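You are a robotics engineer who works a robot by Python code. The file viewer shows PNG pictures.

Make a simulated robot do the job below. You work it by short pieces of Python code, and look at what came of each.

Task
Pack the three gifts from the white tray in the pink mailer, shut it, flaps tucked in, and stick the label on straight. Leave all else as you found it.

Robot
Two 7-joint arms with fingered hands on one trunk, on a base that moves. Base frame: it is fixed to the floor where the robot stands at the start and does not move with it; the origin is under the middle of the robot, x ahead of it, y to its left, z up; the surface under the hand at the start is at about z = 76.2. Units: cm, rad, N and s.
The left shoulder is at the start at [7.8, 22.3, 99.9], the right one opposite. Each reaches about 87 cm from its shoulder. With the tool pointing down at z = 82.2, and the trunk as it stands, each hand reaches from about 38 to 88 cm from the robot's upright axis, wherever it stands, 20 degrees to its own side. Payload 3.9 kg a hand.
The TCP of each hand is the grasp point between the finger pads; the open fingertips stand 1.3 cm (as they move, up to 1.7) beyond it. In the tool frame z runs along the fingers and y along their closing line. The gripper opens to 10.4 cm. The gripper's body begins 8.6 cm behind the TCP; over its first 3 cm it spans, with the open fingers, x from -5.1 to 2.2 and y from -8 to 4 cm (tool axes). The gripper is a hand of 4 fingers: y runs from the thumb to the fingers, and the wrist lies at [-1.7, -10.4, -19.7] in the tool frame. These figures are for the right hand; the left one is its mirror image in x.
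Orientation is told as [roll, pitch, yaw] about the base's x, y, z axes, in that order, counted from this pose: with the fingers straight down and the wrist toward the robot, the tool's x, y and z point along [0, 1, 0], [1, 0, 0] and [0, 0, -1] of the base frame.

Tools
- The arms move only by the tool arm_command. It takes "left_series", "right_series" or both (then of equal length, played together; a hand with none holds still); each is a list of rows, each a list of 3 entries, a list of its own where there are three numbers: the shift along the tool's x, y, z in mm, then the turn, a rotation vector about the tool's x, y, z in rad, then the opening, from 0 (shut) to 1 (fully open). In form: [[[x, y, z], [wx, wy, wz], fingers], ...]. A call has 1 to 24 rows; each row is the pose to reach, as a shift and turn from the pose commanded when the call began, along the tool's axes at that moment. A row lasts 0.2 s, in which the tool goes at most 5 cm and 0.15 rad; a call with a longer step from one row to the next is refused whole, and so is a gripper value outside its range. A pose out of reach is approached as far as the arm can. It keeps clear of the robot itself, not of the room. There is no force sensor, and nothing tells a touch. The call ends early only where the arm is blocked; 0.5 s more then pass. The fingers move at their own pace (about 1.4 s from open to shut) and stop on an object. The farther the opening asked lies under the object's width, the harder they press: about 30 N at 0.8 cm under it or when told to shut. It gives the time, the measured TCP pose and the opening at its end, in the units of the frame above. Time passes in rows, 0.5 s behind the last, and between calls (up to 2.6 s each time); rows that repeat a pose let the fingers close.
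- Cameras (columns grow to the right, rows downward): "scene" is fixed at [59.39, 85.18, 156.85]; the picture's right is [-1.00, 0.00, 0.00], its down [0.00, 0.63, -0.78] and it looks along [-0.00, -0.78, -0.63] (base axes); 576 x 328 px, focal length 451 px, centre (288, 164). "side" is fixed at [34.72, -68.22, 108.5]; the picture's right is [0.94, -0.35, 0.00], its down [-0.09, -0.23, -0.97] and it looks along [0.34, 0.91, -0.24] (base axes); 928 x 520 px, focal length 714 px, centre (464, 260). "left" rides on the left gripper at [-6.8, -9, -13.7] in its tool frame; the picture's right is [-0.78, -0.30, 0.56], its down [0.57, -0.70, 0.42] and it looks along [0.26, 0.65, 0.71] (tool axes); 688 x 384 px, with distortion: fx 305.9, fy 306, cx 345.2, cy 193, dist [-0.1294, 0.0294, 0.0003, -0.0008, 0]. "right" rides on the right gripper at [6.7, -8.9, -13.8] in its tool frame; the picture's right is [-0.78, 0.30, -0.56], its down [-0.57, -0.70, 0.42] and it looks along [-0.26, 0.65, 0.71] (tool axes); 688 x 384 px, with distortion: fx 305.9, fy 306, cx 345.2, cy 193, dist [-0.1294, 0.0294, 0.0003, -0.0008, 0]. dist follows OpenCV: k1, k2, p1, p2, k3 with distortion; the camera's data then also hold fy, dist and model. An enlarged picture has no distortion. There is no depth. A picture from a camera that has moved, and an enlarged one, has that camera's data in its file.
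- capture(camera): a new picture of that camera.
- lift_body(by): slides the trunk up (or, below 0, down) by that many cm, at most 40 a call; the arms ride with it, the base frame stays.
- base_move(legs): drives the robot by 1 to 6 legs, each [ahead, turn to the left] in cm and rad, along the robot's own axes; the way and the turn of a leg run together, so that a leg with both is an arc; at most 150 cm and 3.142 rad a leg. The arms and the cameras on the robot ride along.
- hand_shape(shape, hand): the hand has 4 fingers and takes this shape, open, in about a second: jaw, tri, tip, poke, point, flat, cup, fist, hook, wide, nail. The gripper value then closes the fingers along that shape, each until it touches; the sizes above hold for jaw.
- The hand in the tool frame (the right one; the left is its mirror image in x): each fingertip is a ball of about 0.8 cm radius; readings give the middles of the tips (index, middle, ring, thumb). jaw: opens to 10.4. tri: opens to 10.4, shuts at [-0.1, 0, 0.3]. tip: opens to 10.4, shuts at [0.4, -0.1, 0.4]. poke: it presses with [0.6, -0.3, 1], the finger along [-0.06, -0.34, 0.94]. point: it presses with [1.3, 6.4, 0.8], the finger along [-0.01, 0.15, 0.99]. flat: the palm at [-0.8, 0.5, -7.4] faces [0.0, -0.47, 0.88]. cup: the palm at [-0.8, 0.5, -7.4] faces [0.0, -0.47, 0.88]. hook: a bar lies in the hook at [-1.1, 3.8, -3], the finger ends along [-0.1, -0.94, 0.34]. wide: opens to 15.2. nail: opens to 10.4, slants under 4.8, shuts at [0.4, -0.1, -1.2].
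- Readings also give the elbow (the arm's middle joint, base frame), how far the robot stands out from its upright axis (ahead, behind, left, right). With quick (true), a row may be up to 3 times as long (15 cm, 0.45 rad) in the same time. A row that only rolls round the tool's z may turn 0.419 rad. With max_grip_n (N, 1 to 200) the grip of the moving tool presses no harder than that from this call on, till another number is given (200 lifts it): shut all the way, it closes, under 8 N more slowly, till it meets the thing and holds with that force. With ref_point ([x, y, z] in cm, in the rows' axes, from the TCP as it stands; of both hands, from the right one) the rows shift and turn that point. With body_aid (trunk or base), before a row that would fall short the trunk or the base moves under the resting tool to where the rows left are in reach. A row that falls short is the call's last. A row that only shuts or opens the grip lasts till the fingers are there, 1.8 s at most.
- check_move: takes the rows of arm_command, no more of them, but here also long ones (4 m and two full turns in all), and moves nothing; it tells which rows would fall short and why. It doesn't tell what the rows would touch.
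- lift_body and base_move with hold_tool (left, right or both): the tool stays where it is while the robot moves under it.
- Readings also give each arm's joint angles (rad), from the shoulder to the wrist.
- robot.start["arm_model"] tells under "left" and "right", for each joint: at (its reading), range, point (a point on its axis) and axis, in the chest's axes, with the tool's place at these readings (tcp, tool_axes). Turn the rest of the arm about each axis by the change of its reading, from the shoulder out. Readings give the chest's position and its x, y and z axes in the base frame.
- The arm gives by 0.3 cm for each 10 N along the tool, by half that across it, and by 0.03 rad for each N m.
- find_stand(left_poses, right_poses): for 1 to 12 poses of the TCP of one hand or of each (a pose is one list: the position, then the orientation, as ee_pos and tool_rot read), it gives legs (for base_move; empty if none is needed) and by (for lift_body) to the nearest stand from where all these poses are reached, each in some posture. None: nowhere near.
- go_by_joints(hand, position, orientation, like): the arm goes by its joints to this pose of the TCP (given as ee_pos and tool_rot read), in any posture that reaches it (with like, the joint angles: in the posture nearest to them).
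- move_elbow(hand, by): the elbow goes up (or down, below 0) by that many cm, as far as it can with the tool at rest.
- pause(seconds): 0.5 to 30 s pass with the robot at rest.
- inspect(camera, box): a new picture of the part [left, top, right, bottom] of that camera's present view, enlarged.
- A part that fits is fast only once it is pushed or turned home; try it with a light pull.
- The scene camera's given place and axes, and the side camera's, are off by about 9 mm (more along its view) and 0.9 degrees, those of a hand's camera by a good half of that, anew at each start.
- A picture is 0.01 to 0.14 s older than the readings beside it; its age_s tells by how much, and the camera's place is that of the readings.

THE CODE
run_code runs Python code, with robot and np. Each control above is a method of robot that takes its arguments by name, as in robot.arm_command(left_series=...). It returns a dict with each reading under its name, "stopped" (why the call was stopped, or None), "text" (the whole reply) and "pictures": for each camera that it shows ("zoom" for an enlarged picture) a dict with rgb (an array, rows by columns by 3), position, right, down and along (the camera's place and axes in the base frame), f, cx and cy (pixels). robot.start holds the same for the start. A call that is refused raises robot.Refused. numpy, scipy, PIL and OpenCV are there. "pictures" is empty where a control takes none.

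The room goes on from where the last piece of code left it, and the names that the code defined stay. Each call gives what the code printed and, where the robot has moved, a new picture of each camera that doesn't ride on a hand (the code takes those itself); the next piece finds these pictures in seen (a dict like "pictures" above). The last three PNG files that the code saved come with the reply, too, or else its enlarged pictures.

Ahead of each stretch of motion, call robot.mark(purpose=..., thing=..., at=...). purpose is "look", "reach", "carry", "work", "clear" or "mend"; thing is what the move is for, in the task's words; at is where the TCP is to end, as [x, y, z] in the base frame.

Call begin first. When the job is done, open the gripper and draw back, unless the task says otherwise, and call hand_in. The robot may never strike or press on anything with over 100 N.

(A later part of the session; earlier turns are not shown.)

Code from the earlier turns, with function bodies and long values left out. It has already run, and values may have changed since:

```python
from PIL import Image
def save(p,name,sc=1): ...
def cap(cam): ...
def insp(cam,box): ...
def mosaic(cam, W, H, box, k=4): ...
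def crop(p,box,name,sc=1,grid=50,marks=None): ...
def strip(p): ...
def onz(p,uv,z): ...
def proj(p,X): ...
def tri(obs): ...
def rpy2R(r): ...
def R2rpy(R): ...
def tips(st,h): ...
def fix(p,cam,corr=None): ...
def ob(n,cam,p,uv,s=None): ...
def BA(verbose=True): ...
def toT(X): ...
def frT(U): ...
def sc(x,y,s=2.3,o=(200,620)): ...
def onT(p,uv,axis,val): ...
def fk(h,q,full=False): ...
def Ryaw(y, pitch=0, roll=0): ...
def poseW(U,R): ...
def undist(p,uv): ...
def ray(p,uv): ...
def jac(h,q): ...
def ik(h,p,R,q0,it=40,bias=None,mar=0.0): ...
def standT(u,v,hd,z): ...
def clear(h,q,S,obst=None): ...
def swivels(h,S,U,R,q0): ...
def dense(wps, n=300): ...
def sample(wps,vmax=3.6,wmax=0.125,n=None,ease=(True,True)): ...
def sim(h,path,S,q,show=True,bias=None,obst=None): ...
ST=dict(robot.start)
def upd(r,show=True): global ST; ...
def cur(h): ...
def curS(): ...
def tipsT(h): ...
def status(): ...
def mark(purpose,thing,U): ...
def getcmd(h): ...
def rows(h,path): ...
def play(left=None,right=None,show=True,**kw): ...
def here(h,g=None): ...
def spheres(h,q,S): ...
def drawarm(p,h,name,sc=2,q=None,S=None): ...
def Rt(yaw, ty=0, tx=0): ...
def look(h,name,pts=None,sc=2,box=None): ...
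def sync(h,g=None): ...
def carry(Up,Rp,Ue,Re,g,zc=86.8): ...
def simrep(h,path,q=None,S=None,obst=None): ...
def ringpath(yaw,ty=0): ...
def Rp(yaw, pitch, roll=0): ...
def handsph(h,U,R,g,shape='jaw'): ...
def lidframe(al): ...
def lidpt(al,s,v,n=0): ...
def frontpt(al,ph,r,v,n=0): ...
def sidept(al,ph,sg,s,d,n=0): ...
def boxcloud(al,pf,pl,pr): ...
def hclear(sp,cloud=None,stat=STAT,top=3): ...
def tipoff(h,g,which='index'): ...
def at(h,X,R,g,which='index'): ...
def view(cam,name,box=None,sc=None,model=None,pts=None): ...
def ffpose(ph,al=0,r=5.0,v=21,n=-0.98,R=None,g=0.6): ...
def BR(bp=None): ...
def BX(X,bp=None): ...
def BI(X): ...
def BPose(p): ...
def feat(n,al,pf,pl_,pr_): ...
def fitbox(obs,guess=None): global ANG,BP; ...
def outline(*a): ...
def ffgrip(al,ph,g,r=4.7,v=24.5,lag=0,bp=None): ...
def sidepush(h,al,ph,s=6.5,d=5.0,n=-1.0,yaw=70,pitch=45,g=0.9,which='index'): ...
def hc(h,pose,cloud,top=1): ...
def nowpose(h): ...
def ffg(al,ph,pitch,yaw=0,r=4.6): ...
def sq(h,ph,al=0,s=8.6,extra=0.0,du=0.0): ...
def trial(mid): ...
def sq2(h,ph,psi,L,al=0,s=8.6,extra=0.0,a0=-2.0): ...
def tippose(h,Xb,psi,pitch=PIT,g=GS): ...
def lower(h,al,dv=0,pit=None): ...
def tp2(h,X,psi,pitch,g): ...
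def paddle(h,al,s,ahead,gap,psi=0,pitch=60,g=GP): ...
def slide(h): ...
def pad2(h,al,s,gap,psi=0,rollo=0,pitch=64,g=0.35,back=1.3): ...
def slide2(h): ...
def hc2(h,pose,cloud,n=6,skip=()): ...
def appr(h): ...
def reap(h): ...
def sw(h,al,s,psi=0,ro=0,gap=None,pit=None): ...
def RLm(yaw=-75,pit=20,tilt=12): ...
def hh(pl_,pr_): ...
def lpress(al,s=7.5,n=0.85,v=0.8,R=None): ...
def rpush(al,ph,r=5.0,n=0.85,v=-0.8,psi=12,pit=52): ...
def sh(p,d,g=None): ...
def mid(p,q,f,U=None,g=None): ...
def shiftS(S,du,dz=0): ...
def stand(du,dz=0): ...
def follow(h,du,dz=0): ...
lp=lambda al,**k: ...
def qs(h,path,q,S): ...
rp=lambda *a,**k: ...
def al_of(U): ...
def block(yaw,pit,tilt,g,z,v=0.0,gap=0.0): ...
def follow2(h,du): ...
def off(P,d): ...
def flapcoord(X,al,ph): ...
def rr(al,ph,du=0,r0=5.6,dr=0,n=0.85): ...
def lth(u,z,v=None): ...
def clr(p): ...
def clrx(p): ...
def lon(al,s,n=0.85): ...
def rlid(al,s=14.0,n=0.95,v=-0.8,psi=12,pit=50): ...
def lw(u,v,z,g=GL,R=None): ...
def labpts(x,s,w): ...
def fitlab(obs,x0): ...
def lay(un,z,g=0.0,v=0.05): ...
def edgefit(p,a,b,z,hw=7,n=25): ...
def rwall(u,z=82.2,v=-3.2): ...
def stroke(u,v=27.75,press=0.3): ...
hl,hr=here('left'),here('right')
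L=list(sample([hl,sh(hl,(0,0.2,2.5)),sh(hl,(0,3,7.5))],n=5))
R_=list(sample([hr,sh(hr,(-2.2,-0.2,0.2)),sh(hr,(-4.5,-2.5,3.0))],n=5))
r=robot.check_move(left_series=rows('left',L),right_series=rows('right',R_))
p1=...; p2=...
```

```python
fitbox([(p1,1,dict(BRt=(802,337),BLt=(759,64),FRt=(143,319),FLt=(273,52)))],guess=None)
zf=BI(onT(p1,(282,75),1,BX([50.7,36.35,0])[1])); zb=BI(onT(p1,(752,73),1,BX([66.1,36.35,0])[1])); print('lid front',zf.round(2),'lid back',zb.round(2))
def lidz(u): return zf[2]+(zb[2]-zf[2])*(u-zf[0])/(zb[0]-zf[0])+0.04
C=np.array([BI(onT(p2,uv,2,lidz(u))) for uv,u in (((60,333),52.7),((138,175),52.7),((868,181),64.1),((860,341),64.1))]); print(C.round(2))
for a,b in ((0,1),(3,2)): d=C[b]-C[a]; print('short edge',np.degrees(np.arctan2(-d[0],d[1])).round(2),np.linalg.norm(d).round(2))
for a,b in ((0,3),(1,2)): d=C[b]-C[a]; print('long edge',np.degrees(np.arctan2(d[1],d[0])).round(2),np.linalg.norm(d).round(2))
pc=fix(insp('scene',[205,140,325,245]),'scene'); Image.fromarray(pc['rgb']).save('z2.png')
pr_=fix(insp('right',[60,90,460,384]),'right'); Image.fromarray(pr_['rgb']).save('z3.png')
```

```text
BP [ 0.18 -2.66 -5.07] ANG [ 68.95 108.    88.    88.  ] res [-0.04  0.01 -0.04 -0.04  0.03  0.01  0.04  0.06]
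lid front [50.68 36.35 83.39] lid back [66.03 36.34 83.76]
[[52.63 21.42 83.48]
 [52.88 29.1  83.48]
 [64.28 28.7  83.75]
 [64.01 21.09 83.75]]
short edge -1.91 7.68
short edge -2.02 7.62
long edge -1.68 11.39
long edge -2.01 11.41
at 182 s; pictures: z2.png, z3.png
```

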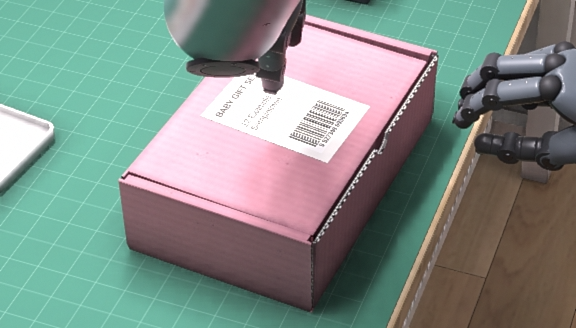

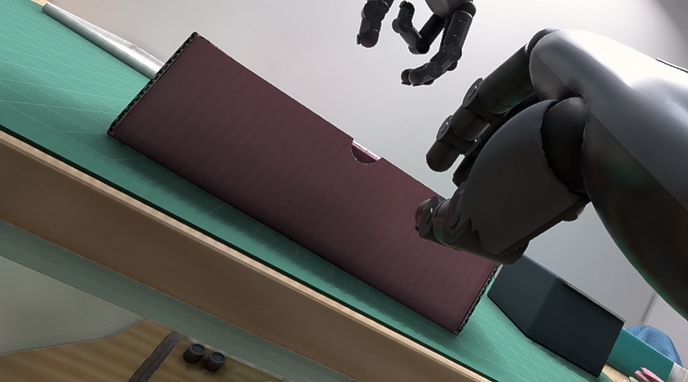

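```python
hl,hr=here('left'),here('right')
endL=(np.array([47,50,101.]),Rp(-38,28),1.0); endR=(np.array([41,0,95.]),Rp(8,52),1.0)
L=sample([hl,mid(hl,endL,0.5,g=0.7),endL],vmax=3.4,wmax=0.11); n=len(L)
R_=sample([hr,endR],n=n)
L=[(p[0],p[1],hl[2] if i<2 else 1.0) for i,p in enumerate(L)]; R_=[(p[0],p[1],hr[2] if i<3 else 1.0) for i,p in enumerate(R_)]
c=boxcloud(91.5,90,88,88)
print(n,min(hc2('left',p,c,1)[0] for p in L),min(hc2('right',p,c,1)[0] for p in R_))
r=robot.check_move(left_series=rows('left',L),right_series=rows('right',R_)); print(r['text'][:200])
if r['text'].startswith('every'):
    mark('clear','pink mailer',endL[0])
    play(left=L,right=R_)
    p1=fix(insp('side',[380,255,600,430]),'side'); Image.fromarray(p1['rgb']).save('z1.png')
    pc=fix(insp('scene',[195,130,335,245]),'scene'); Image.fromarray(pc['rgb']).save('z2.png')
    a=np.array(robot.start['pictures']['side']['rgb']); b=np.array(cap('side')['rgb'])
    Image.fromarray(np.vstack([a,b])).save('z3.png')
```

```text
11 (7.5, 'middle_tip', 'lid') (4.9, 'middle_tip', 'front')
every row is in reach
left fingertips at the last pose, as now bent (base frame): [[62.0, 27.9, 101.9], [63.7, 28.9, 101.9], [62.3, 34.7, 105.5], [60.3, 32.4, 99.5]]
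right fingertips at the last pose,
left err [-0.04 -0.01  0.11] 0.003
right err [-0.04 -0.03 -0.01] 0.004
t 185.7 stopped None base [ 1.84 28.99] -1.8 chest z 121.63
  left [ 46.96  49.99 101.11] rpy [ -0.06 -27.9  -38.11] open 9.48 el [  5.14  79.66 123.14] q [-0.79  1.57  0.22  2.32 -0.41  0.05  1.64]
  right [40.96 -0.03 94.99] rpy [  0.06 -52.2    7.9 ] open 9.6 el [-14.92  -2.98 105.5 ] q [-0.94  0.48 -0.06  2.53  0.78  0.03 -0.43]
at 187 s; pictures: scene, side, z1.png, z2.png, z3.png
```

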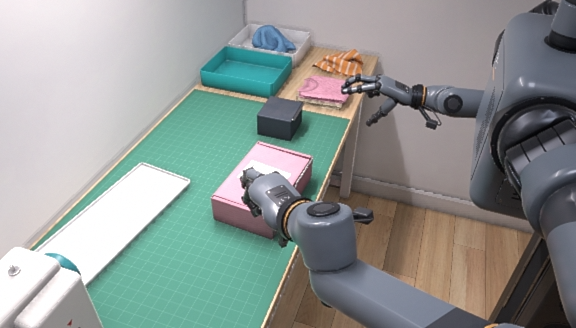

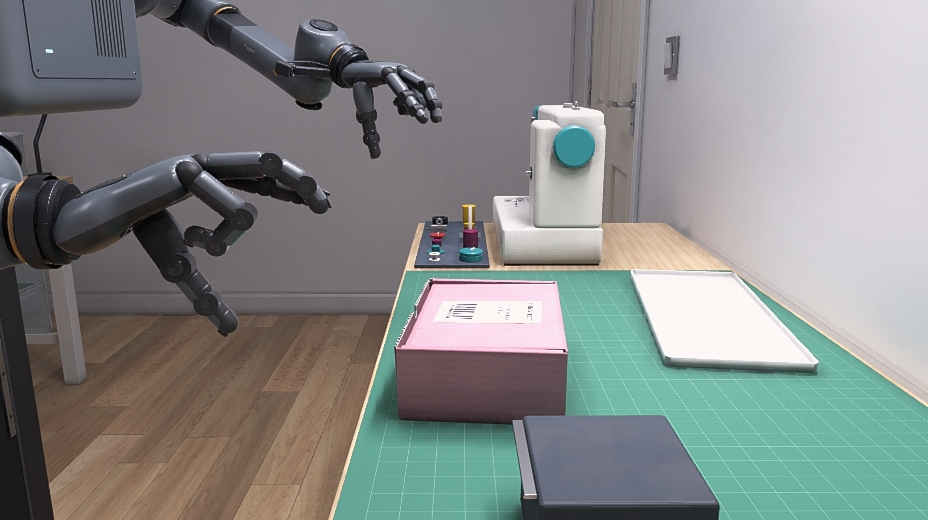

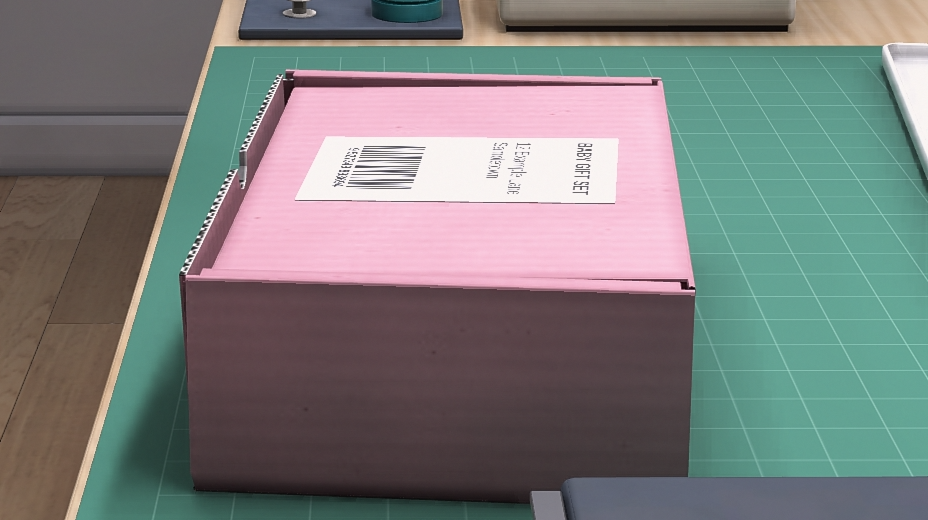

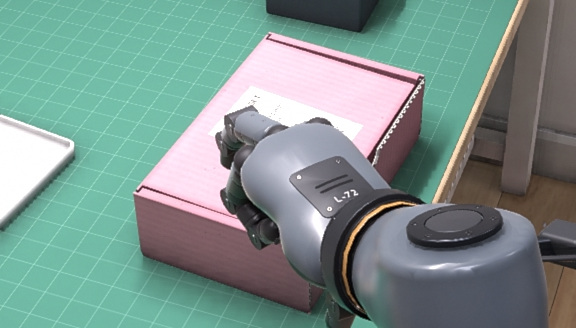

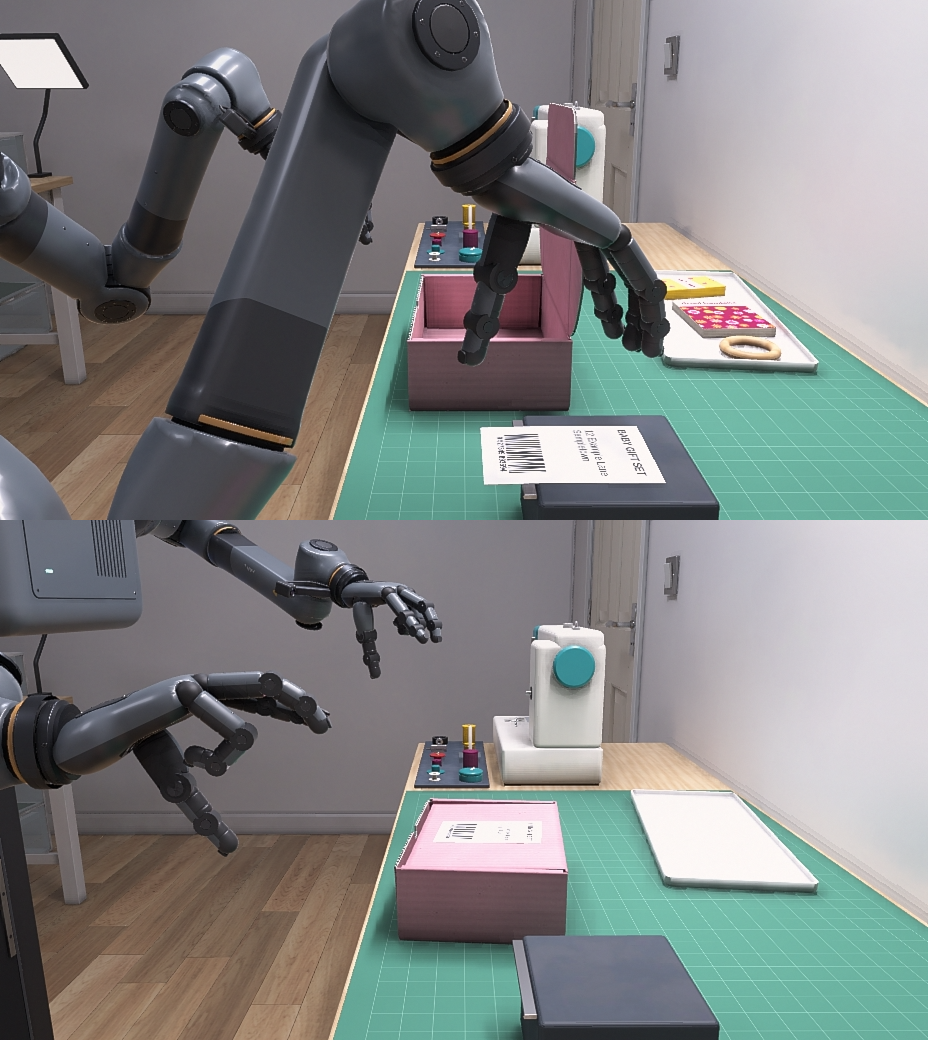

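Request:
hand_in()

```text
Handed in.
```

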